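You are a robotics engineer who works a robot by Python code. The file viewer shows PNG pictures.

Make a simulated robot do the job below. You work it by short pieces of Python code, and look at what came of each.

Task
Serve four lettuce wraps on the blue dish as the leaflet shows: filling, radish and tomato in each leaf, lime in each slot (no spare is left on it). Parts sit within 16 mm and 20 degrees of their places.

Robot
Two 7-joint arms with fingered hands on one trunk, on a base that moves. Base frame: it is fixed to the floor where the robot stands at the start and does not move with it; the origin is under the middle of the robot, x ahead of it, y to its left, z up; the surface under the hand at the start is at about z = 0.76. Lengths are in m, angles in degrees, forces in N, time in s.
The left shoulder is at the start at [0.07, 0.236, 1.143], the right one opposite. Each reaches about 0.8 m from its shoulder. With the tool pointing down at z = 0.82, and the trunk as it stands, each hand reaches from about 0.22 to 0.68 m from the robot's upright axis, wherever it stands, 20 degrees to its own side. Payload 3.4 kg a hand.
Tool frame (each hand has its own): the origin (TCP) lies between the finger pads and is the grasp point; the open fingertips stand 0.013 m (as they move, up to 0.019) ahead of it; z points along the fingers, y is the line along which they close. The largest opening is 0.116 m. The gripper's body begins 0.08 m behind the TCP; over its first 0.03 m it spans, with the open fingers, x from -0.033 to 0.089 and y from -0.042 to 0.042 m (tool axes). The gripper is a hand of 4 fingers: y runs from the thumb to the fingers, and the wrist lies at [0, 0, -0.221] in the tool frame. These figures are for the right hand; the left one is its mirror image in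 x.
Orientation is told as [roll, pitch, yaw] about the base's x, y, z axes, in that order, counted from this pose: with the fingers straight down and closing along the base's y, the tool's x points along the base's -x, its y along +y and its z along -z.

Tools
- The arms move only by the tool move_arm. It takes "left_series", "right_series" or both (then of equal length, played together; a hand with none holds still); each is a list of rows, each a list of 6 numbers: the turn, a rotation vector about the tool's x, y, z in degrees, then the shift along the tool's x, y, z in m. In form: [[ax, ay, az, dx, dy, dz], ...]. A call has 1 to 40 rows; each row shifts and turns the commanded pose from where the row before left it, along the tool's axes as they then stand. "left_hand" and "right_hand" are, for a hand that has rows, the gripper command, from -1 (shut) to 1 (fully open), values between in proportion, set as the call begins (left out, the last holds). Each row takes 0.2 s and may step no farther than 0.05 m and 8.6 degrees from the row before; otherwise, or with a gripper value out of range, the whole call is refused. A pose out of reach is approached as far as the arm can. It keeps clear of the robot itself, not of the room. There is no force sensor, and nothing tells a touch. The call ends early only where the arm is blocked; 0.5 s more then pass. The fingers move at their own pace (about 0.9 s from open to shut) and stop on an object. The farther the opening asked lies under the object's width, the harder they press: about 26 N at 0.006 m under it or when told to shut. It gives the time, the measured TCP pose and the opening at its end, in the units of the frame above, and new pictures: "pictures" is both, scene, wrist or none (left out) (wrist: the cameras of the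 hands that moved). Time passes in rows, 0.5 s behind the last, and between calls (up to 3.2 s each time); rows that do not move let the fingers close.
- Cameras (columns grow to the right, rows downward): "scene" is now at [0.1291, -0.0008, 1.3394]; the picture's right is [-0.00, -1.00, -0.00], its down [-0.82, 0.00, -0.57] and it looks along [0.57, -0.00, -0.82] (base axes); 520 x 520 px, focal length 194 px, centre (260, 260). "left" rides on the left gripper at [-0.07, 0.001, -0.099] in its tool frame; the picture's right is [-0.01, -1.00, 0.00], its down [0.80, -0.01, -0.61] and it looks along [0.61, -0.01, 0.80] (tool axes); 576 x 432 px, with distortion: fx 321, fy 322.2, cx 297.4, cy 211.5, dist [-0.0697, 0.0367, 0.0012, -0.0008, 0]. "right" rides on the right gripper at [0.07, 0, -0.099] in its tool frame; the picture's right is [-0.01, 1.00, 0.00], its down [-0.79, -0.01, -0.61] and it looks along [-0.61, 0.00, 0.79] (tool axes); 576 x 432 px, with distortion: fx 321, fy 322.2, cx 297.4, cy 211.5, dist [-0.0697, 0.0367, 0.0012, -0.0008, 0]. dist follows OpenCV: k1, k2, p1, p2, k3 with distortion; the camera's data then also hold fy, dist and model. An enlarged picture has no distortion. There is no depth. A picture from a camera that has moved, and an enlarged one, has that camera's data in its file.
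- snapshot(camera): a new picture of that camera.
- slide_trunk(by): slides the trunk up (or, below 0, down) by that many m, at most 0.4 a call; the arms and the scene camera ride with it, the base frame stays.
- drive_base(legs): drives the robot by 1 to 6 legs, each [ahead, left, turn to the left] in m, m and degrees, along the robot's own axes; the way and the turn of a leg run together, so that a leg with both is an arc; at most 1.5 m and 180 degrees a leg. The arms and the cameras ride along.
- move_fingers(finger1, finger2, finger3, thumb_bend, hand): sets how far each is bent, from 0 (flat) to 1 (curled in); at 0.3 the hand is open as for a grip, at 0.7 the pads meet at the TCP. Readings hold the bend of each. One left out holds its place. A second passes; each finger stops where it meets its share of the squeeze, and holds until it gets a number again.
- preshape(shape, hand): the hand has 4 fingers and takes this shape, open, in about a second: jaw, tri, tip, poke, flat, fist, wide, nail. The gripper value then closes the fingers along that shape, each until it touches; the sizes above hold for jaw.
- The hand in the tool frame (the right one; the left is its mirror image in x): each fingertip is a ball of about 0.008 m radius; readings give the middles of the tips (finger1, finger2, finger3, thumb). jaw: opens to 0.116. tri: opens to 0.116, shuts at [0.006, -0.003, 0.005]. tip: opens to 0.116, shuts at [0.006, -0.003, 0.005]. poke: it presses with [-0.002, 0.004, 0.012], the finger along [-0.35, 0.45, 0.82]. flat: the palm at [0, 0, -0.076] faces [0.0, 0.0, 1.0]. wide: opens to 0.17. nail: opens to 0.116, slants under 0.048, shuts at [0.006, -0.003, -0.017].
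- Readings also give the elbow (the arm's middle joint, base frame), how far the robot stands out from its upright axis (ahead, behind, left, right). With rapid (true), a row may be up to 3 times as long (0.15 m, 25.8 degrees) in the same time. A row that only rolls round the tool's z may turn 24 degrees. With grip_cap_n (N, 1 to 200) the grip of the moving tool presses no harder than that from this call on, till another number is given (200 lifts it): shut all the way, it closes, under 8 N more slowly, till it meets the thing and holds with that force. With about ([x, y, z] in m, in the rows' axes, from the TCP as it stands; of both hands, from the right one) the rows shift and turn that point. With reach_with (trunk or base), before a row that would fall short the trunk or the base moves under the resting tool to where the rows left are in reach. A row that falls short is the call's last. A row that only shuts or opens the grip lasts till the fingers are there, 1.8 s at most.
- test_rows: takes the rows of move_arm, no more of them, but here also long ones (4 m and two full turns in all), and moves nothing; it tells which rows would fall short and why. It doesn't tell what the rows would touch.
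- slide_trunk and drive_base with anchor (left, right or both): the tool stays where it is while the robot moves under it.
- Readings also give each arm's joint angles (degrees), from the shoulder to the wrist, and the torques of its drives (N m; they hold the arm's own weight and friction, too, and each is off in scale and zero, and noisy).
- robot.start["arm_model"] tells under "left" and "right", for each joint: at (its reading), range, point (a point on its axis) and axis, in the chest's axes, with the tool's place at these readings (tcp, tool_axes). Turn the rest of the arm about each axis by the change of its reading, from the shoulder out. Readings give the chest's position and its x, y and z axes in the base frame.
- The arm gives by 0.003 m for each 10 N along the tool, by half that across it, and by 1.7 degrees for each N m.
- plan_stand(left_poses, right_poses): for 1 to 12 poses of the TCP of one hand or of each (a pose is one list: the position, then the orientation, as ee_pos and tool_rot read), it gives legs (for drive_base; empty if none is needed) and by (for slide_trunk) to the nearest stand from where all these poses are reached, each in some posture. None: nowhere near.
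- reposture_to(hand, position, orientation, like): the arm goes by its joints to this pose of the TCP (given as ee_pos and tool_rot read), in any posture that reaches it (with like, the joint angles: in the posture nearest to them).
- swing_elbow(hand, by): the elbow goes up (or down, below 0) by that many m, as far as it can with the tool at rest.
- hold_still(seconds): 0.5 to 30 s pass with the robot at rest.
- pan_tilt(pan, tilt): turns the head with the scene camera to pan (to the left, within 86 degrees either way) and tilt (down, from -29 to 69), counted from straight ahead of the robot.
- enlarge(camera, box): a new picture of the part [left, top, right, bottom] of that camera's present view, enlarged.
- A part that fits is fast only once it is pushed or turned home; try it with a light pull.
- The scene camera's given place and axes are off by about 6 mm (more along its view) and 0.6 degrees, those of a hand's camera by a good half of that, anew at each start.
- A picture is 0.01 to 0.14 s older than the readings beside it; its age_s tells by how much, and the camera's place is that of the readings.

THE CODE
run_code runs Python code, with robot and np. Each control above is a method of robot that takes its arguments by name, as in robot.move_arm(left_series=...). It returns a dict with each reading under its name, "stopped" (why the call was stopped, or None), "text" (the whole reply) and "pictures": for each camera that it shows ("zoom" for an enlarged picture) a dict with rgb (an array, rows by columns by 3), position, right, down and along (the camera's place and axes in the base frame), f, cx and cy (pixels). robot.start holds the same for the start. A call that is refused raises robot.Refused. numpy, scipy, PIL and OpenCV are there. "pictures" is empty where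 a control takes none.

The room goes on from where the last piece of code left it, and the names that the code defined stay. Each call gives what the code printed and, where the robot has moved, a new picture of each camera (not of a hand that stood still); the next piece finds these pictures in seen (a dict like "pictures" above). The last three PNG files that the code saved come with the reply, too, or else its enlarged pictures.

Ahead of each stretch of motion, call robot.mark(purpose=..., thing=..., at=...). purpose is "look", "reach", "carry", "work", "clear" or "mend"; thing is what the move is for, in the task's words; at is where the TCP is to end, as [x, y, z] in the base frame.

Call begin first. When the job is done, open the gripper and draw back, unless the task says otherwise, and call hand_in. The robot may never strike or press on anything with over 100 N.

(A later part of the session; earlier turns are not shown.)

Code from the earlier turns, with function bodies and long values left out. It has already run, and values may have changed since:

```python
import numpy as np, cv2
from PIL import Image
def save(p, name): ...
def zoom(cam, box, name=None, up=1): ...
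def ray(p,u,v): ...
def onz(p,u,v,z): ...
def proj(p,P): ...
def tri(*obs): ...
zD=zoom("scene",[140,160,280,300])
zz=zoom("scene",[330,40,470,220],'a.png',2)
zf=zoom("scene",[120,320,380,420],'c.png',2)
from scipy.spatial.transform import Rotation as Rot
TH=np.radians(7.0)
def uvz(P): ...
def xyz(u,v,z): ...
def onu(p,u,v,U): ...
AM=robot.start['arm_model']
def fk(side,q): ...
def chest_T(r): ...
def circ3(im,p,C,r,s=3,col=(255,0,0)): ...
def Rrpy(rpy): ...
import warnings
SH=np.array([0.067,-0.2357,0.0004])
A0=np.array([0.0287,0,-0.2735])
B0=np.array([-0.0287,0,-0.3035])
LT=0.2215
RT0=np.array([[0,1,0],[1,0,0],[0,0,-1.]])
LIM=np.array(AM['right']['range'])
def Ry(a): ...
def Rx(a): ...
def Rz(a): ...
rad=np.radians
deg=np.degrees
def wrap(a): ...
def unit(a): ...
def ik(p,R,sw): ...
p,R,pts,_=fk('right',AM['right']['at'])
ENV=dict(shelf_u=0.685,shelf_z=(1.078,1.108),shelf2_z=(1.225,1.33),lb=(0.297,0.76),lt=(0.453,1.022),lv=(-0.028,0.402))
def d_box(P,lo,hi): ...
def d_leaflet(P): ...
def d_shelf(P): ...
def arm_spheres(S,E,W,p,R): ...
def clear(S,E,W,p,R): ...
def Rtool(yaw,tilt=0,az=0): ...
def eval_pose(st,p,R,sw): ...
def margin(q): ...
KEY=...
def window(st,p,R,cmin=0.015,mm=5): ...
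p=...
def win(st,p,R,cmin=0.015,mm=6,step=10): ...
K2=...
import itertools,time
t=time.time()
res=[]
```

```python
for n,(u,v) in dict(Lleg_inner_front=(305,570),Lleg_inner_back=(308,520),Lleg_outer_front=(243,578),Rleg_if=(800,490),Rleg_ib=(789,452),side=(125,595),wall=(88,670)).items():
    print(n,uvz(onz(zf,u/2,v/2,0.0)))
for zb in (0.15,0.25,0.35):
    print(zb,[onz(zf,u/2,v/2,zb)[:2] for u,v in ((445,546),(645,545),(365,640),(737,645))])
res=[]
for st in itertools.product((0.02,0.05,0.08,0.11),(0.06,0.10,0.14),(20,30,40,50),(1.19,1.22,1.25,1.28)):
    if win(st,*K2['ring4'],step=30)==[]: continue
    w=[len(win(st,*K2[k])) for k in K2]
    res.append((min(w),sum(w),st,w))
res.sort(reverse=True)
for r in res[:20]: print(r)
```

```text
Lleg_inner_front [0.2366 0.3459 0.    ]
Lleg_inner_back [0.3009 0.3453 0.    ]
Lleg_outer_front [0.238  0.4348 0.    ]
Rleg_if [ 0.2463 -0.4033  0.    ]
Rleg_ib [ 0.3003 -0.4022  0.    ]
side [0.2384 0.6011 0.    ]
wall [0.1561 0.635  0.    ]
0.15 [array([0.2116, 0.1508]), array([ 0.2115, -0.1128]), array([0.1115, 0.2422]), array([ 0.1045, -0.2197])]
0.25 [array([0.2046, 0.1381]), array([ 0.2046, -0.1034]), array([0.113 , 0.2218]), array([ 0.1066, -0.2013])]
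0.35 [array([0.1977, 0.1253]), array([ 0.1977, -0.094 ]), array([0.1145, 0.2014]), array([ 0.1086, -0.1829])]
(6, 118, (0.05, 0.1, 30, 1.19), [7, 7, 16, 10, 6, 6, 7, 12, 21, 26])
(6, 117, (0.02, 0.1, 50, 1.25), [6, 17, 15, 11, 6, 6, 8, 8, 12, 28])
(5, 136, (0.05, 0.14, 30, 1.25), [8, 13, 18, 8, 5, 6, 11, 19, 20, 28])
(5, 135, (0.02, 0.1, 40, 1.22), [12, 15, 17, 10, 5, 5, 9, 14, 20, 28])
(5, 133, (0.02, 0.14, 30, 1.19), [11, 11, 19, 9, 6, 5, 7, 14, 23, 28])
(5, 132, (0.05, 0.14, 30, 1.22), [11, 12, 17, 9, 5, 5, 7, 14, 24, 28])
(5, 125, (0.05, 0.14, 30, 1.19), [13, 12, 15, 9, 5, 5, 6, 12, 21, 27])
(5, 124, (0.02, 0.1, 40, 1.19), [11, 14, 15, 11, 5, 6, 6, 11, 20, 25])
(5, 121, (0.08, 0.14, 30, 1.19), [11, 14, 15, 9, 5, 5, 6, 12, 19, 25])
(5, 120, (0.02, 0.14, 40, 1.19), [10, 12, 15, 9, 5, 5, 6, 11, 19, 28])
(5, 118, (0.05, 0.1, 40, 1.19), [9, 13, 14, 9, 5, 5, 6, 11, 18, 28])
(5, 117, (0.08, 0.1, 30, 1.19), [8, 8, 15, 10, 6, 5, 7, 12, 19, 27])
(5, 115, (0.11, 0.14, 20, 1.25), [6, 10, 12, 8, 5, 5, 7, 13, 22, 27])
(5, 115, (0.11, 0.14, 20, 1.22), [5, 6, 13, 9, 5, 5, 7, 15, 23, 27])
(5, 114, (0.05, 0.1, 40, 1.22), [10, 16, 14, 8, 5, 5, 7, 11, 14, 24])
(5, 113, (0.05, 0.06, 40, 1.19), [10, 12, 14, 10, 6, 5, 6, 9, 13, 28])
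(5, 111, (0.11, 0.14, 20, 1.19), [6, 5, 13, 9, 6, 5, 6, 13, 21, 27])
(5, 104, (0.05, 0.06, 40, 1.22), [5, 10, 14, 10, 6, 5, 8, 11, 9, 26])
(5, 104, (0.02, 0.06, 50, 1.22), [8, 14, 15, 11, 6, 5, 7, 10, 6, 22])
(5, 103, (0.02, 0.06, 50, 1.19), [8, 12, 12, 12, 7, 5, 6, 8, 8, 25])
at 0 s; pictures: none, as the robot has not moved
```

```python
K3=dict(K2); K3['slot4']=((0.564,0.30,0.795),Rtool(180,15,180)); K3['slot2']=((0.564,0.086,0.795),Rtool(180,15,180));K3['slot1']=((0.564,-0.02,0.795),Rtool(180,15,180))
K3['limefar']=((0.715,-0.37,0.785),Rtool(180-30,70,-30)); K3['limenear']=((0.655,-0.30,0.785),Rtool(180-30,70,-30))
def table(st,K,sws=range(30,140,10)):
    print(st,list(sws))
    for k,(p,R) in K.items():
        s=''
        for sw in sws:
            r=eval_pose(st,np.array(p),R,sw)
            if r is None: s+='  ---'; continue
            q=r[0][0]; m=np.min(np.minimum(q-LIM[:,0],LIM[:,1]-q)[[0,1,2,3,5]])
            s+=('%4d'%(1000*min(r[1])))+('j' if m<5 else ('L' if r[1][0]<r[1][1] else 'S'))
        r=eval_pose(st,np.array(p),R,80)
        print(' ',k.ljust(8),s, None if r is None else np.round(r[0][0]))
for st in [(0.05,0.12,35,1.21),(0.06,0.13,30,1.21),(0.06,0.13,30,1.25),(0.09,0.13,25,1.24)]: table(st,K3)
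```

```text
(0.05, 0.12, 35, 1.21) [30, 40, 50, 60, 70, 80, 90, 100, 110, 120, 130]
  leaf1     107j 107L 107L 107L 107L 107j 107j 107j 107j 107j 107j [-66.  23.  42. 127.  53. -87. -71.]
  leaf2     102j 111L 118L 120L 122L 122L 122j 122j 122j 122j 122j [-57.  42.  39. 113.  60. -84. -66.]
  leaf4      31S  31S  31S  31S  29S  27S  24S  22S  20S  18S  14S [ -3.  65.  -3.  66.  69. -75. -76.]
  ring1      11L  19S  19S  19S  19S  19S  19S  19S  17S  14S  12j [ 17.  65. -30.  85.  67. -78.  42.]
  ring2     -32L -18L  -2L  15L  19S  19S  19S  17S  15S  12S  11j [ 44.  56. -58.  80.  68. -78.  54.]
  ring3     -48L -43L -26L  -5L  16L  21S  20S  18S  16S  14S  13S [ 56.  45. -70.  70.  74. -70.  57.]
  ring4     -31L -24L -12L   1L  17L  24S  23S  21S  20S  19S  18S [ 64.  26. -79.  49.  80. -65.  55.]
  fill1     163j 189L 212L 223L 224L 224j 224j 224j 224j 224j 224j [-64.  19.  55. 109.  56. -88. -95.]
  rad1      182L 211L 223L 227L 229L 229j 229j 229j 229j 229j 229j [ -62.   15.   62.   94.   61.  -74. -115.]
  tom        81S  81S  81S  81S  81S  81S  81S  81S  81S  81S  81j [ -35.   58.   36.   55.   70.  -73. -106.]
  slot4     -38L -31L -19L  -6L   9L  26L  40L  52L  53S  53S  53S [ 65.  21. -82.  51.  86. -81. 153.]
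  slot2     -35j -22L  -9L   3L  19L  35L  52L  53S  52S  50S  48j [ 35.  59. -54.  90.  78. -85. 149.]
  slot1      15j  31j  41L  52L  53S  53S  53S  53S  53S  53S  51j [  1.  65. -18.  95.  74. -87. 136.]
  limefar   105L 123L 138L 152L 164L 167S 167S 167S 167S 167S 167S [ -32.   42.   21.   67.  -49.  -28. -152.]
  limenear   93L 107L 119L 128L 136L 141L 145L 147L 149L 150L 150L [ -43.   34.   20.   89.  -47.  -42. -157.]
(0.06, 0.13, 30, 1.21) [30, 40, 50, 60, 70, 80, 90, 100, 110, 120, 130]
  leaf1     107j 107L 107L 107L 107L 107j 107j 107j 107j 107j 107j [-65.  29.  39. 127.  53. -87. -69.]
  leaf2     104j 113L 118L 121L 122L 122L 122j 122j 122j 122j 122j [-53.  48.  34. 112.  61. -84. -64.]
  leaf4      31S  31S  31S  31S  29S  27S  24S  22S  20S  18S  14S [ 11.  65. -18.  65.  69. -75. -76.]
  ring1      12L  19S  19S  19S  19S  19S  19S  19S  17S  14S  12j [ 30.  63. -43.  83.  67. -78.  42.]
  ring2     -32L -18L  -2L  14L  19S  19S  19S  17S  15S  13S  11S [ 50.  51. -66.  78.  68. -77.  53.]
  ring3     -50L -43L -26L  -5L  15L  21S  21S  18S  16S  15S  13S [ 59.  39. -75.  68.  74. -70.  56.]
  ring4     -23L -17L  -7L   4L  18L  24S  23S  22S  21S  20S  19S [ 66.  19. -81.  45.  81. -65.  54.]
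  fill1     167j 194L 215L 224L 224L 224j 224j 224j 224j 224j 224j [-63.  24.  52. 110.  56. -88. -94.]
  rad1      187L 216L 227L 231L 232L 232j 232j 232j 232j 232j 232j [ -61.   20.   59.   95.   60.  -74. -114.]
  tom        81S  81S  81S  81S  81S  81S  81S  81S  81S  81S  81S [ -27.   61.   27.   55.   70.  -73. -105.]
  slot4     -32L -25L -14L  -2L  11L  25L  36L  47L  53S  53S  53S [ 66.  14. -84.  47.  86. -81. 151.]
  slot2     -35j -21L  -9L   3L  19L  35L  51L  53S  52S  50S  49j [ 43.  55. -63.  89.  78. -84. 148.]
  slot1      17j  32j  42L  53L  53S  53S  53S  53S  53S  53S  51j [ 15.  65. -33.  94.  75. -87. 136.]
  limefar   110L 127L 142L 155L 167L 167S 167S 167S 167S 167S 167S [ -27.   45.   14.   67.  -48.  -29. -152.]
  limenear   97L 110L 122L 131L 138L 143L 146L 149L 150L 151L 151L [ -39.   38.   14.   89.  -46.  -43. -157.]
(0.06, 0.13, 30, 1.25) [30, 40, 50, 60, 70, 80, 90, 100, 110, 120, 130]
  leaf1     107L 107L 107L 107L 107L 107L 107j 107j 107j 107j 107j [-61.  30.  32. 120.  49. -83. -70.]
  leaf2     102L 111L 117L 120L 122L 122L 122L 122L 122j 122j 122j [-48.  47.  26. 106.  57. -80. -66.]
  leaf4      31S  30S  29S  28S  26S  24S  22S  20S  18S  16S  13S [ 16.  61. -24.  57.  68. -70. -79.]
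  ring1       5L  19S  19S  19S  19S  19S  19S  18S  16S  13S  11S [ 29.  59. -45.  77.  65. -73.  40.]
  ring2     -40L -20L   0L  18L  19S  19S  18S  16S  14S  12S  10S [ 48.  48. -66.  71.  67. -73.  51.]
  ring3     -27L -18L  -4L  12L  21S  21S  19S  17S  16S  14S  13S [ 56.  35. -75.  60.  74. -65.  53.]
  ring4      15L  21L  24S  24S  24S  23S  23S  22S  21S  20S  20S [ 63.  13. -82.  32.  83. -60.  47.]
  fill1     173L 198L 215L 224L 224L 224L 224j 224j 224j 224j 224j [-59.  24.  46. 104.  53. -83. -95.]
  rad1      198L 224L 244L 252L 256L 259L 260j 260j 260j 260j 260j [ -57.   21.   54.   88.   58.  -69. -115.]
  tom        81S  81S  81S  81S  81S  81S  81S  81S  81S  81S  81S [ -16.   59.   15.   45.   70.  -68. -109.]
  slot4       0L   6L  12L  19L  26L  33L  40L  46L  52L  53S  53S [ 63.   8. -85.  34.  86. -77. 145.]
  slot2     -45L -31L -15L   3L  21L  39L  53S  53S  52S  50S  48S [ 41.  51. -64.  82.  76. -80. 146.]
  slot1      12L  25L  37L  49L  53S  53S  53S  53S  53S  52S  50j [ 16.  61. -37.  88.  72. -83. 134.]
  limefar   109L 122L 134L 144L 154L 162L 167S 167S 167S 167S 167S [ -17.   44.    5.   54.  -62.  -28. -137.]
  limenear   97L 108L 118L 127L 133L 139L 143L 145L 147L 148L 148L [ -32.   37.    8.   79.  -54.  -41. -148.]
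(0.09, 0.13, 25, 1.24) [30, 40, 50, 60, 70, 80, 90, 100, 110, 120, 130]
  leaf1     107L 107L 107L 107L 107L 107j 107j 107j 107j 107j 107j [-62.  33.  29. 125.  48. -83. -67.]
  leaf2     106L 114L 119L 121L 122L 122L 122L 122L 122j 122j 122j [-47.  50.  22. 112.  56. -81. -62.]
  leaf4      31S  31S  31S  29S  27S  25S  23S  20S  18S  14S  10S [ 17.  61. -28.  67.  67. -72. -73.]
  ring1      18L  19S  19S  19S  19S  19S  19S  17S  15S  12S  10S [ 35.  57. -54.  83.  65. -75.  45.]
  ring2     -29L -10L   9L  19S  19S  19S  18S  15S  13S  11S   9S [ 52.  45. -72.  76.  66. -74.  56.]
  ring3     -40L -25L  -7L  13L  21S  21S  19S  17S  15S  13S  12S [ 59.  31. -80.  65.  73. -66.  58.]
  ring4       2L   9L  18L  24S  24S  23S  22S  21S  20S  19S  18S [ 64.   9. -85.  39.  81. -61.  53.]
  fill1     172L 198L 215L 224L 224L 224L 224j 224j 224j 224j 224j [-60.  25.  44. 109.  52. -85. -93.]
  rad1      191L 222L 233L 240L 243L 244L 244j 244j 244j 244j 244j [ -58.   21.   53.   94.   57.  -71. -114.]
  tom        81S  81S  81S  81S  81S  81S  81S  81S  81S  81S  81S [ -21.   59.   17.   58.   68.  -70. -103.]
  slot4      -7L   0L   8L  17L  27L  36L  44L  52L  53S  53S  53S [ 64.   3. -88.  39.  86. -77. 149.]
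  slot2     -33L -18L  -3L  14L  31L  48L  53S  53S  50S  48S  47S [ 47.  48. -72.  87.  76. -81. 150.]
  slot1      23j  35L  47L  53S  53S  53S  53S  53S  53S  51S  49j [ 24.  60. -47.  93.  72. -84. 138.]
  limefar   116L 131L 145L 158L 167S 167S 167S 167S 167S 167S 167S [ -20.   44.    3.   64.  -56.  -31. -145.]
  limenear  101L 113L 124L 132L 139L 143L 147L 149L 151L 152L 152L [ -33.   39.    4.   86.  -53.  -45. -151.]
at 0 s; pictures: none, as the robot has not moved
```

```python
from scipy.ndimage import gaussian_filter1d
from scipy.spatial.transform import Slerp
RTB=Rz(TH)   # table -> base
ST={'r':robot.start}
def meas(side,r=None):
    r=r or ST['r']; return np.array(r[side+'_ee_pos'],float), Rrpy(r[side+'_tool_rot'])
CMD={s:meas(s) for s in('left','right')}
def rpy_of(R): return Rot.from_matrix(R@np.diag([-1.,1,-1])).as_euler('xyz',degrees=True)
def plan(p0,R0,wps,step=0.04,rstep=7.5,blend=0.6,ease=1.2):
    """wps: list of (p,R[,step]) in base frame. returns list of poses, one per row"""
    ps=[p0];Rs=[R0];s=[0]
    for w in wps:
        stp=w[2] if len(w)>2 else step
        d=np.linalg.norm(w[0]-ps[-1]); a=deg(Rot.from_matrix(Rs[-1].T@w[1]).magnitude())
        s.append(s[-1]+max(d/stp,a/(rstep*min(1,stp/step*1.5)),1e-3)); ps.append(np.array(w[0],float)); Rs.append(w[1])
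    s=np.array(s); N=max(int(s[-1]*20),20); g=np.linspace(0,s[-1],N+1)
    P=np.stack([np.interp(g,s,np.array(ps)[:,i]) for i in range(3)],1)
    Q=Slerp(s,Rot.from_matrix(np.array(Rs)))(np.clip(g,0,s[-1])).as_quat()
    for i in range(1,len(Q)):
        if Q[i]@Q[i-1]<0: Q[i]=-Q[i]
    def sm(X):
        if blend<=0 or len(wps)<2: return X
        sg=blend*N/s[-1]; k=min(int(4*sg)+1,N)
        Y=np.concatenate([2*X[0]-X[k:0:-1],X,2*X[-1]-X[-2:-k-2:-1]])
        return gaussian_filter1d(Y,sg,axis=0,mode='nearest')[k:-k]
    P=sm(P); Q=sm(Q); P[0]=p0; P[-1]=ps[-1]
    n=int(np.ceil(s[-1]+ease)); tt=np.linspace(0,n,n*20+1)
    vel=np.minimum(1,np.minimum(tt,n-tt)/max(min(ease,n/2),1e-6)); cs=np.concatenate([[0],np.cumsum((vel[1:]+vel[:-1])/2)]); cs=cs/cs[-1]*s[-1]
    out=[]
    for x in cs[20::20]:
        p=np.array([np.interp(x,g,P[:,i]) for i in range(3)]); q=np.array([np.interp(x,g,Q[:,i]) for i in range(4)])
        out.append((p,Rot.from_quat(q).as_matrix()))
    out[-1]=(ps[-1],Rs[-1])
    return out
def rows_of(p0,R0,poses):
    rows=[]
    for p,R in poses:
        rows.append([*Rot.from_matrix(R0.T@R).as_rotvec(degrees=True),*(R0.T@(p-p0))]); p0,R0=p,R
    return [[float(x) for x in r] for r in rows]
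def simjoint(side,q0,poses,r=None,w=None):
    """minimum-norm joint path along the poses (base frame)"""
    c,Rc=chest_T(r or ST['r']); q=np.array(q0,float); out=[]
    Wi=np.diag(1/np.array(w if w is not None else np.ones(7)))
    p_,R_,_,_=fk(side,q); prev=(c+Rc@p_,Rc@R_)
    for p,R in poses:
        for f in (0.25,0.5,0.75,1,1,1):
            pt=prev[0]+(p-prev[0])*f; Rt=prev[1]@Rot.from_rotvec(Rot.from_matrix(prev[1].T@R).as_rotvec()*f).as_matrix()
            pc,Rn,pts,axs=fk(side,q)
            e=np.concatenate([Rc.T@(pt-c)-pc,Rot.from_matrix(Rc.T@Rt@Rn.T).as_rotvec()])
            J=np.concatenate([np.cross(axs,pc-pts).T,axs.T])
            q=q+deg(Wi@J.T@np.linalg.solve(J@Wi@J.T+1e-6*np.eye(6),e))
        prev=(p,R); out.append(q.copy())
    return np.array(out)
def state(r,side='right'):
    ST['r']=r; p,R=meas(side,r)
    print('t',r['time_s'],'stopped',r['stopped'],'| tcp uvz',uvz(p),'rpy',r[side+'_tool_rot'],'gap',r[side+'_finger_gap'],'q',r[side+'_joint angles'],'elbow',uvz(r[side+'_elbow']),'chest',r['chest position'])
    print('   cmd-meas mm',np.round((uvz(CMD[side][0])-uvz(p))*1000,1),'deg',np.round(Rot.from_matrix(CMD[side][1]@R.T).as_rotvec(degrees=True),2))
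tgt=(np.array([0.55,0.02,1.05]),Rrpy([0,0,73]))
poses=plan(*CMD['left'],[tgt]); rows=rows_of(*CMD['left'],poses)
print(len(rows),robot.test_rows(left_series=rows)['text'])
print(simjoint('left',robot.start['left_joint angles'],poses)[-1])
```

```text
11 every row is in reach
left fingertips at the last pose, as now bent (base frame): [[0.491, 0.058, 1.045], [0.48, 0.021, 1.045], [0.606, -0.017, 1.045], [0.618, 0.019, 1.045]]
[101.6264   4.3458 -83.5217  53.3107 -84.9406 102.754   33.191 ]
at 0 s; pictures: scene
```

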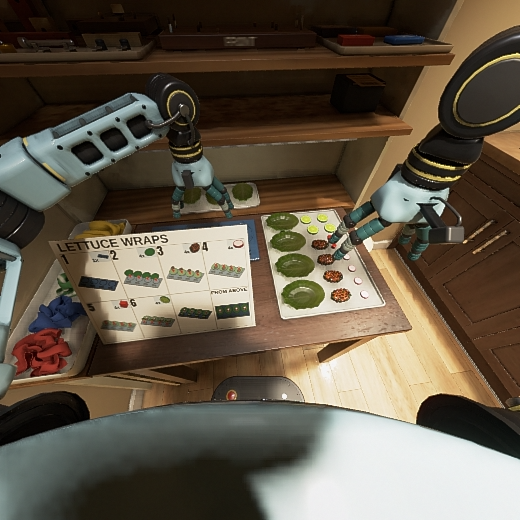

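```python
V0={}
def zz_(cam,box): return robot.enlarge(camera=cam,box=box)['pictures']['zoom']
V0['s_near']=zz_('scene',[275,245,365,335]); V0['s_far']=zz_('scene',[258,198,348,288]); V0['s_right']=zz_('scene',[310,240,420,350])
V0['r_near']=zz_('right',[130,20,300,190]); V0['r_far']=zz_('right',[190,170,360,320]); V0['r_leaf']=zz_('right',[280,10,440,210])
V0['l_s1']=zz_('left',[20,10,220,110]); V0['l_s2']=zz_('left',[240,0,470,100]); V0['s_above']=zz_('scene',[205,285,260,340])
V0['l_fing']=zz_('left',[0,80,576,432]); V0['s_rfing']=zz_('scene',[320,190,430,280]); V0['s_lfing']=zz_('scene',[160,160,250,250])
robot.mark(purpose='clear',thing='left hand, away from the blue dish and above the leaflet',at=[0.55,0.02,1.147])
r=robot.slide_trunk(by=0.097); print(r['text']); ST['r']=r
for s in CMD: CMD[s]=(CMD[s][0]+np.array([0,0,0.097]),CMD[s][1])
V1={c:robot.snapshot(camera=c)['pictures'][c] for c in('scene','left','right')}
V1['s_tray']=zz_('scene',[250,200,380,330]); V1['r_tray']=zz_('right',[150,0,420,270]); V1['l_dish']=zz_('left',[60,0,460,200]); V1['s_shelf']=zz_('scene',[330,60,470,240])
tgt=(np.array([0.55,0.02,1.147]),Rrpy([0,0,73]))
poses=plan(*CMD['left'],[tgt]); rows=rows_of(*CMD['left'],poses)
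r=robot.move_arm(left_series=rows); CMD['left']=tgt; state(r,'left'); print(r['text'])
```

```text
time_s: 1.8
left_ee_pos: [0.5266, 0.1389, 1.0995]
left_tool_rot: [0.0, 0.1, 0.0]
left_finger_gap: 0.1162
left_shape: jaw
left_bend: [0.3, 0.3, 0.3, 0.3]
left_fingertips: [[-0.0193, 0.0655, 0.0046], [0.0187, 0.0662, 0.0049], [0.0188, -0.0663, 0.0045], [-0.0181, -0.0663, 0.0049]]
left_joint angles: [95.3, 31.7, -82.8, 82.9, -86.7, 100.5, -38.3]
left_joint torques: [12.45, 0.29, 7.32, -0.25, 0.21, -0.03, 0.03]
left_elbow: [0.3163, 0.3581, 1.2665]
right_ee_pos: [0.3557, -0.209, 1.1637]
right_tool_rot: [0.1, 0.1, 0.0]
right_finger_gap: 0.1158
right_shape: jaw
right_bend: [0.3, 0.3, 0.3, 0.3]
right_fingertips: [[0.0192, 0.0658, 0.0042], [-0.0192, 0.0656, 0.0055], [-0.0184, -0.0657, 0.0052], [0.0192, -0.0665, 0.0044]]
right_joint angles: [-19.1, 128.6, 42.0, 125.1, 129.2, -82.3, -37.1]
right_joint torques: [5.01, 3.4, 3.85, -2.99, 0.13, -0.05, -0.11]
right_elbow: [0.1523, -0.4386, 1.4091]
trunk travel left (down, up): [-0.747, 0.193]
robot x, y, heading: [0.0008, -0.0022, 0.1]
stands out: [0.622, 0.263, 0.424, 0.513]
chest position: [0.0023, 0.0001, 1.2397]
chest axes: [[1.0, 0.0, -0.0027], [0.0, 1.0, 0.0004], [0.0027, -0.0004, 1.0]]
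head pan, tilt: [-0.3, 54.9]
t 5.2 stopped None | tcp uvz [ 0.5492 -0.0481  1.1475] rpy [0.1, -0.2, 73.0] gap 0.1162 q [101.7, 5.1, -83.0, 54.7, -85.2, 103.2, 33.9] elbow [0.3635 0.1886 1.3002] chest [0.0027, -0.0006, 1.2398]
   cmd-meas mm [-0.9  0.9 -0.5] deg [-0.22 -0.04 -0.  ]
time_s: 5.2
left_ee_pos: [0.551, 0.0192, 1.1475]
left_tool_rot: [0.1, -0.2, 73.0]
left_finger_gap: 0.1162
left_shape: jaw
left_bend: [0.3, 0.3, 0.3, 0.3]
left_fingertips: [[-0.0193, 0.0655, 0.0046], [0.0187, 0.0662, 0.0049], [0.0188, -0.0663, 0.0045], [-0.0181, -0.0663, 0.0049]]
left_joint angles: [101.7, 5.1, -83.0, 54.7, -85.2, 103.2, 33.9]
left_joint torques: [13.29, 1.43, 5.77, -0.07, 0.22, -0.02, 0.05]
left_elbow: [0.3378, 0.2315, 1.3002]
right_ee_pos: [0.3531, -0.2104, 1.1641]
right_tool_rot: [0.1, 0.0, 0.0]
right_finger_gap: 0.1158
right_shape: jaw
right_bend: [0.3, 0.3, 0.3, 0.3]
right_fingertips: [[0.0192, 0.0658, 0.0042], [-0.0192, 0.0656, 0.0055], [-0.0184, -0.0657, 0.0052], [0.0192, -0.0665, 0.0044]]
right_joint angles: [-19.0, 128.6, 42.1, 125.1, 129.3, -82.4, -37.1]
right_joint torques: [4.79, 3.6, 3.69, -2.88, 0.05, -0.02, -0.07]
right_elbow: [0.1523, -0.4386, 1.4091]
left joints allow a turn about the tool's z of: [200.0, -140.0]
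trunk travel left (down, up): [-0.747, 0.193]
robot x, y, heading: [0.0008, -0.0022, 0.1]
stands out: [0.631, 0.263, 0.3, 0.514]
chest position: [0.0027, -0.0006, 1.2398]
chest axes: [[1.0, 0.0, -0.0027], [0.0, 1.0, 0.0009], [0.0027, -0.0009, 1.0]]
head pan, tilt: [-0.3, 54.9]
at 5 s; pictures: scene, right, left, 053_zoom.png, 054_zoom.png, 055_zoom.png
```

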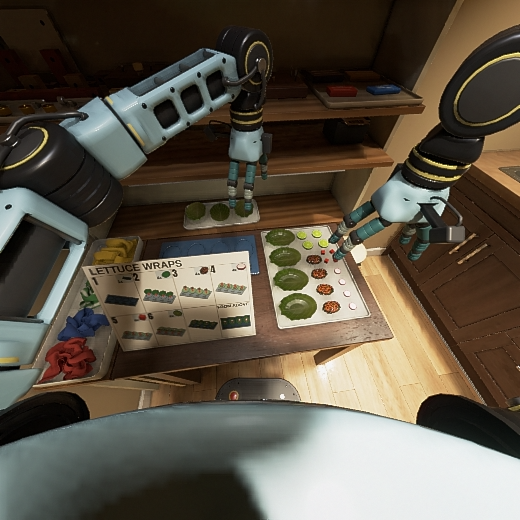

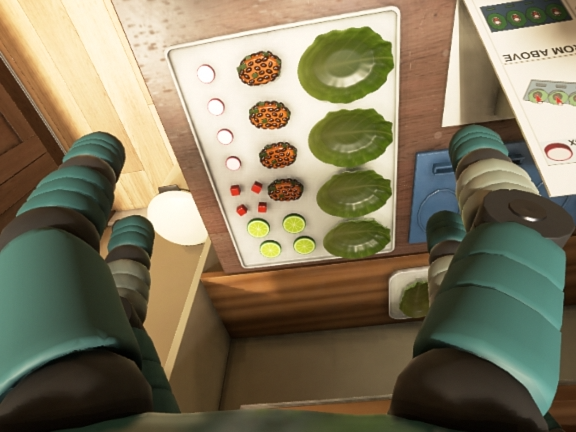

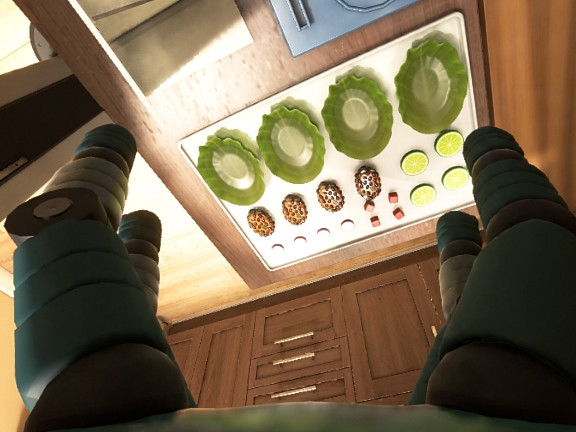

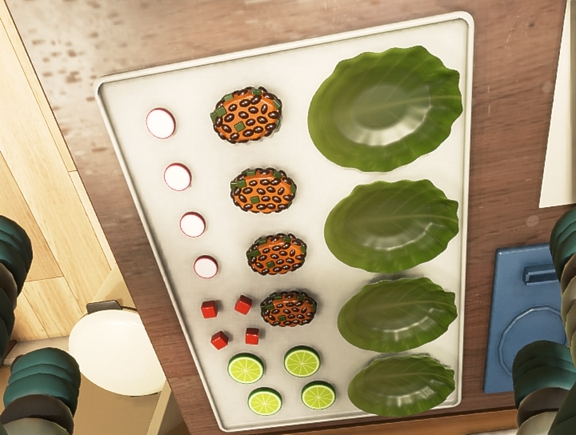

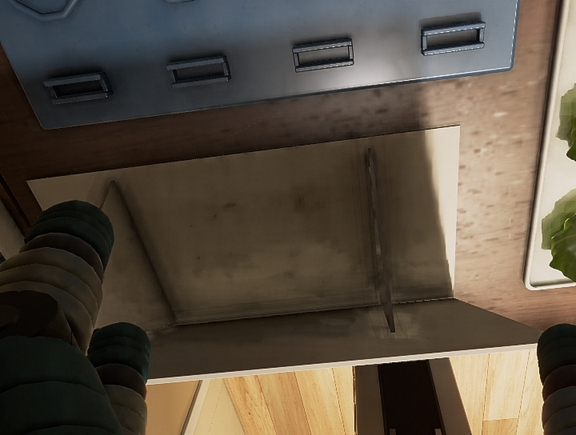

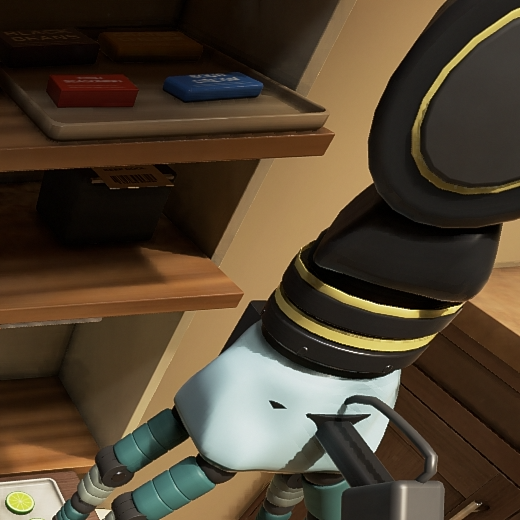

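```python
V2={c:robot.snapshot(camera=c)['pictures'][c] for c in('scene','left','right')}
V2['l_a']=zz_('left',[170,90,370,280]); V2['l_b']=zz_('left',[310,0,490,240]); V2['l_dish']=zz_('left',[240,0,440,100])
V2['s_dish']=zz_('scene',[150,200,270,320]); V2['s_tray']=zz_('scene',[255,215,375,335]); V2['r_leaflet']=zz_('right',[400,0,576,260])
def show(p,name,up=2,marks=None):
    im=Image.fromarray(np.asarray(p['rgb']).astype(np.uint8)); im=np.ascontiguousarray(np.array(im.resize((int(im.width*up),int(im.height*up)),Image.LANCZOS)))
    if marks is not None:
        for m in marks:
            q=proj(p,m)*up
            if len(q)==1: cv2.drawMarker(im,tuple(int(round(x)) for x in q[0]),(255,0,255),cv2.MARKER_CROSS,12,1)
            else: cv2.polylines(im,[np.round(q*8).astype(np.int32)],False,(255,0,255),1,cv2.LINE_AA,3)
    Image.fromarray(im).save(name)
s=V1['s_shelf']
for n,a,b in (('mid ear top',(595,512),(243,292)),('mid ear low',(578,548),(237,307)),('upper ear',(839,83),(335,135)),('upper low',(807,143),(324,155))):
    P,e=tri((zz,a[0]/2,a[1]/2),(s,*b)); print(n,uvz(P),e)
P,e=tri((zD,792/2,481/2),(V2['right'],547,197)); print('leaflet top right',uvz(P),e)
show(V2['l_a'],'a.png'); show(V2['l_b'],'b.png'); show(V2['s_dish'],'c.png')
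```

```text
mid ear top [ 0.7121 -0.5457  1.092 ] [0.0004, 0.0004]
mid ear low [ 0.7056 -0.5425  1.078 ] [0.0001, 0.0001]
upper ear [ 0.7    -0.5355  1.2459] [0.0007, 0.0007]
upper low [ 0.7074 -0.543   1.2277] [0.0005, 0.0005]
leaflet top right [ 0.4551 -0.0265  1.0169] [0.0004, 0.0004]
at 5 s; pictures: a.png, b.png, c.png
```

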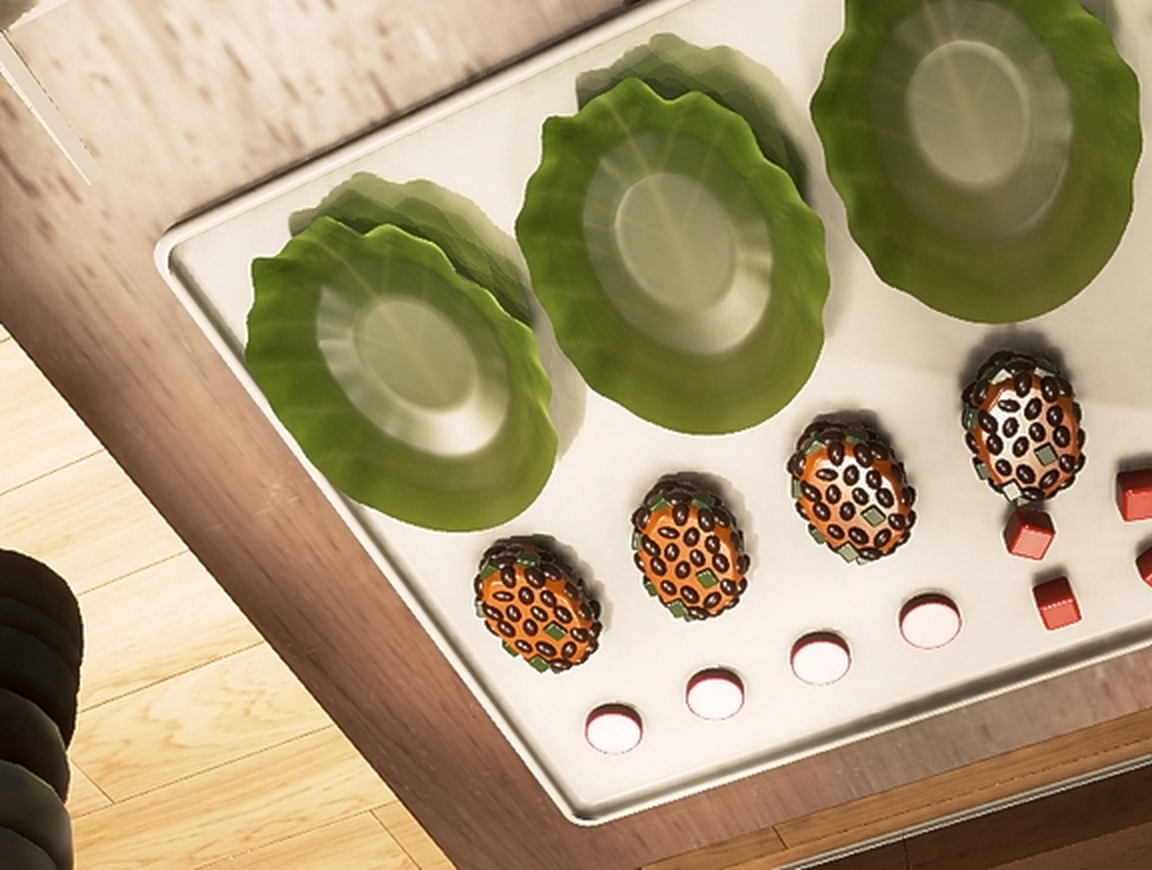

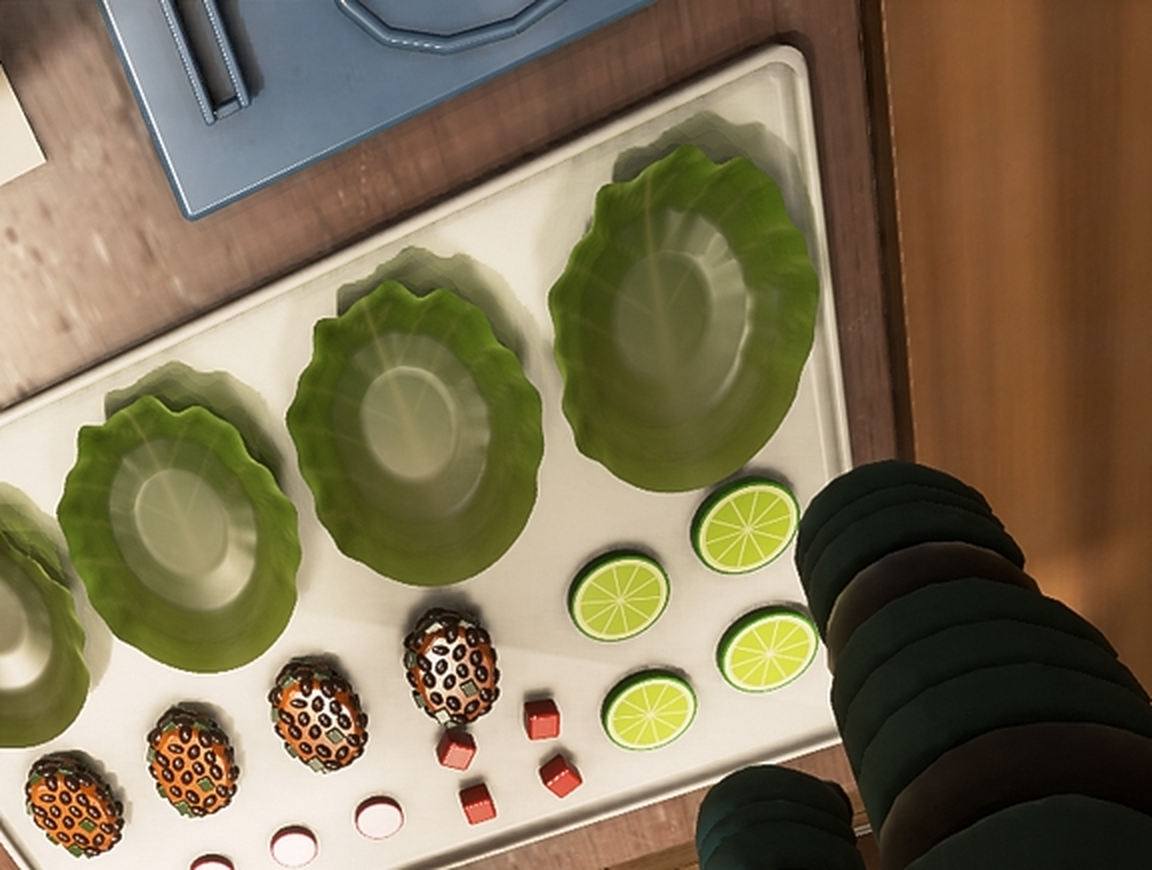

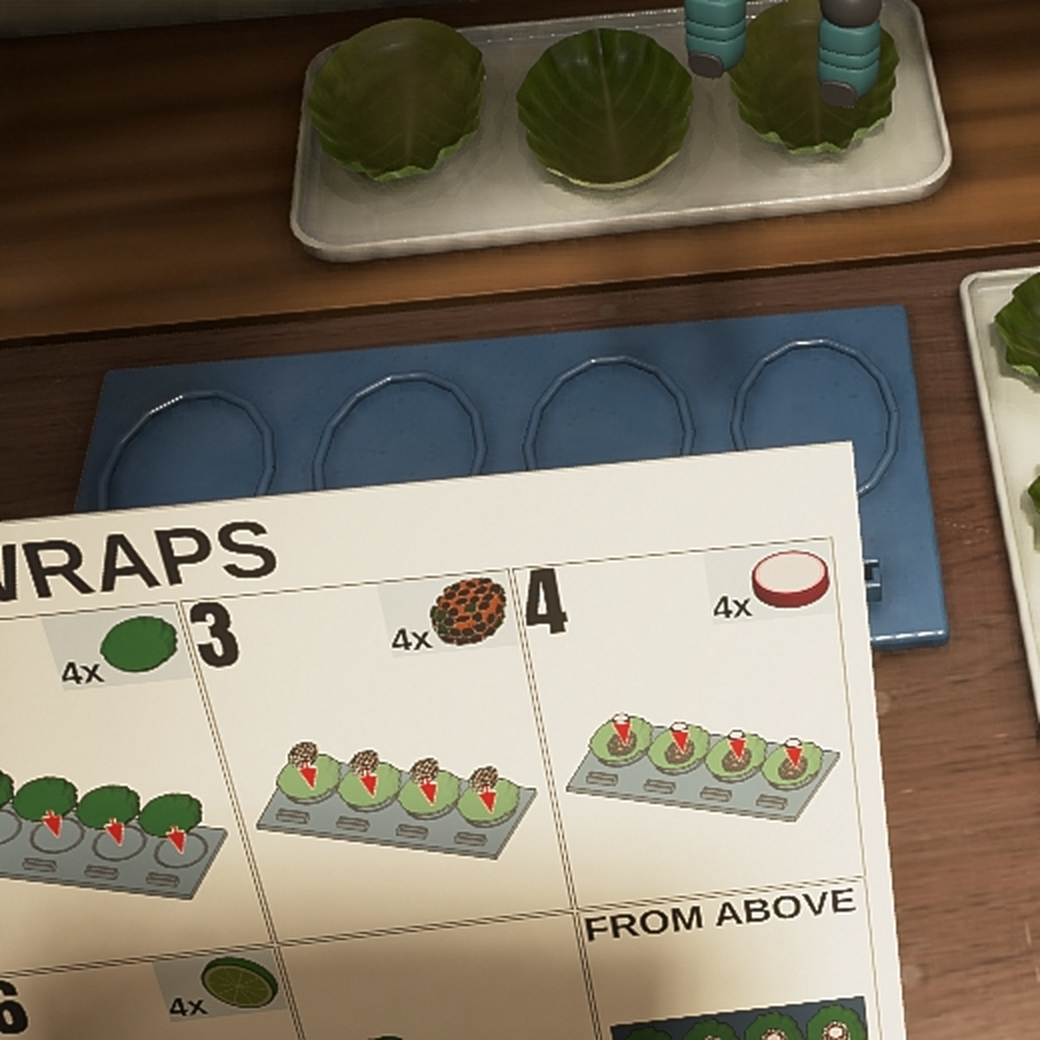

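```python
ENV.update(shelf_u=0.697,shelf_z=(1.076,1.096),shelf2_z=(1.225,1.33),lt=(0.455,1.019))
robot.mark(purpose='reach',thing='lettuce leaves and blue dish (stand)',at=[0.465,0.195,1.164])
r=robot.drive_base(legs=[[0.102,0.102,40]]); print(r['text']); ST['r']=r
for s in CMD: CMD[s]=meas(s)
print(uvz(r['chest position']), uvz(r['left_ee_pos']),uvz(r['right_ee_pos']),uvz(r['left_elbow']))
```

```text
time_s: 7.9
left_ee_pos: [0.4657, 0.4963, 1.1481]
left_tool_rot: [0.0, -0.1, 112.8]
left_finger_gap: 0.1162
left_shape: jaw
left_bend: [0.3, 0.3, 0.3, 0.3]
left_fingertips: [[-0.0193, 0.0655, 0.0046], [0.0187, 0.0662, 0.0049], [0.0188, -0.0663, 0.0045], [-0.0181, -0.0663, 0.0049]]
left_joint angles: [101.7, 5.2, -83.0, 55.0, -85.1, 103.2, 34.0]
left_joint torques: [13.31, 1.38, 5.76, -0.16, 0.17, -0.08, 0.05]
left_elbow: [0.1692, 0.5224, 1.3005]
right_ee_pos: [0.463, 0.1945, 1.1647]
right_tool_rot: [0.1, 0.2, 40.0]
right_finger_gap: 0.1158
right_shape: jaw
right_bend: [0.3, 0.3, 0.3, 0.3]
right_fingertips: [[0.0192, 0.0658, 0.0042], [-0.0192, 0.0656, 0.0055], [-0.0184, -0.0657, 0.0052], [0.0192, -0.0665, 0.0044]]
right_joint angles: [-19.0, 128.6, 42.1, 125.0, 129.3, -82.4, -37.1]
right_joint torques: [4.86, 3.13, 3.51, -2.51, 0.05, -0.09, -0.05]
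right_elbow: [0.4524, -0.1109, 1.4075]
trunk travel left (down, up): [-0.747, 0.193]
robot x, y, heading: [0.0562, 0.1268, 40.0]
stands out: [0.63, 0.263, 0.301, 0.513]
chest position: [0.062, 0.1297, 1.2409]
chest axes: [[0.7662, 0.6426, -0.0031], [-0.6426, 0.7662, 0.0004], [0.0026, 0.0016, 1.0]]
head pan, tilt: [-0.2, 54.9]
[0.0773 0.1212 1.2409] [0.5227 0.4358 1.1481] [0.4833 0.1366 1.1647] [0.2316 0.4979 1.3005]
at 8 s; pictures: scene, right, left
```

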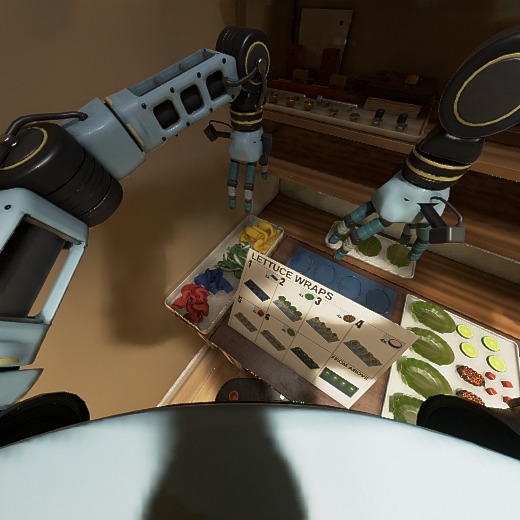

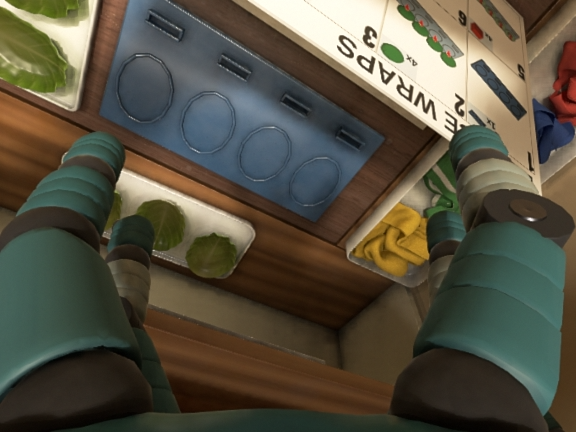

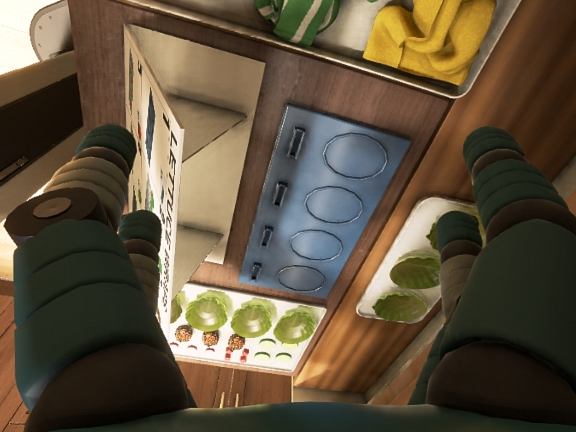

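```python
V3={c:robot.snapshot(camera=c)['pictures'][c] for c in('scene','left','right')}
V3['r_d1']=zz_('right',[90,0,270,170]); V3['r_d2']=zz_('right',[225,70,395,230]); V3['l_d1']=zz_('left',[250,90,420,230]); V3['l_d2']=zz_('left',[225,195,375,310]); V3['l_tray']=zz_('left',[160,270,340,385])
V3['s_dish']=zz_('scene',[280,225,410,355]); V3['s_tray']=zz_('scene',[385,285,520,420])
for i,b in enumerate(([135,0,200,55],[205,40,265,95],[268,78,323,128],[322,115,377,160])): V3['r_slot%d'%(i+1)]=zz_('right',b)
for i,b in enumerate(([228,250,288,295],[237,214,297,259],[250,171,310,216],[267,120,327,165])): V3['l_slot%d'%(i+1)]=zz_('left',b)
def mosaic(ps,name,cols=2,up=1.5,marks=None):
    ims=[]
    for p in ps:
        show(p,'_t.png',up,marks); ims.append(Image.open('_t.png').copy())
    import os; os.remove('_t.png')
    w=max(i.width for i in ims);h=max(i.height for i in ims)
    M=Image.new('RGB',(w*cols,h*((len(ims)+cols-1)//cols)))
    for k,i in enumerate(ims): M.paste(i,((k%cols)*w,(k//cols)*h))
    M.save(name); return w,h
print(mosaic([V3[k] for k in('r_d1','r_d2','l_d1','l_d2')],'a.png'))
print(mosaic([V3['r_slot%d'%i] for i in(1,2,3,4)],'b.png'))
print(mosaic([V3['l_slot%d'%i] for i in(1,2,3,4)],'c.png'))
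```

```text
(864, 652)
(864, 652)
(864, 652)
at 8 s; pictures: a.png, b.png, c.png
```

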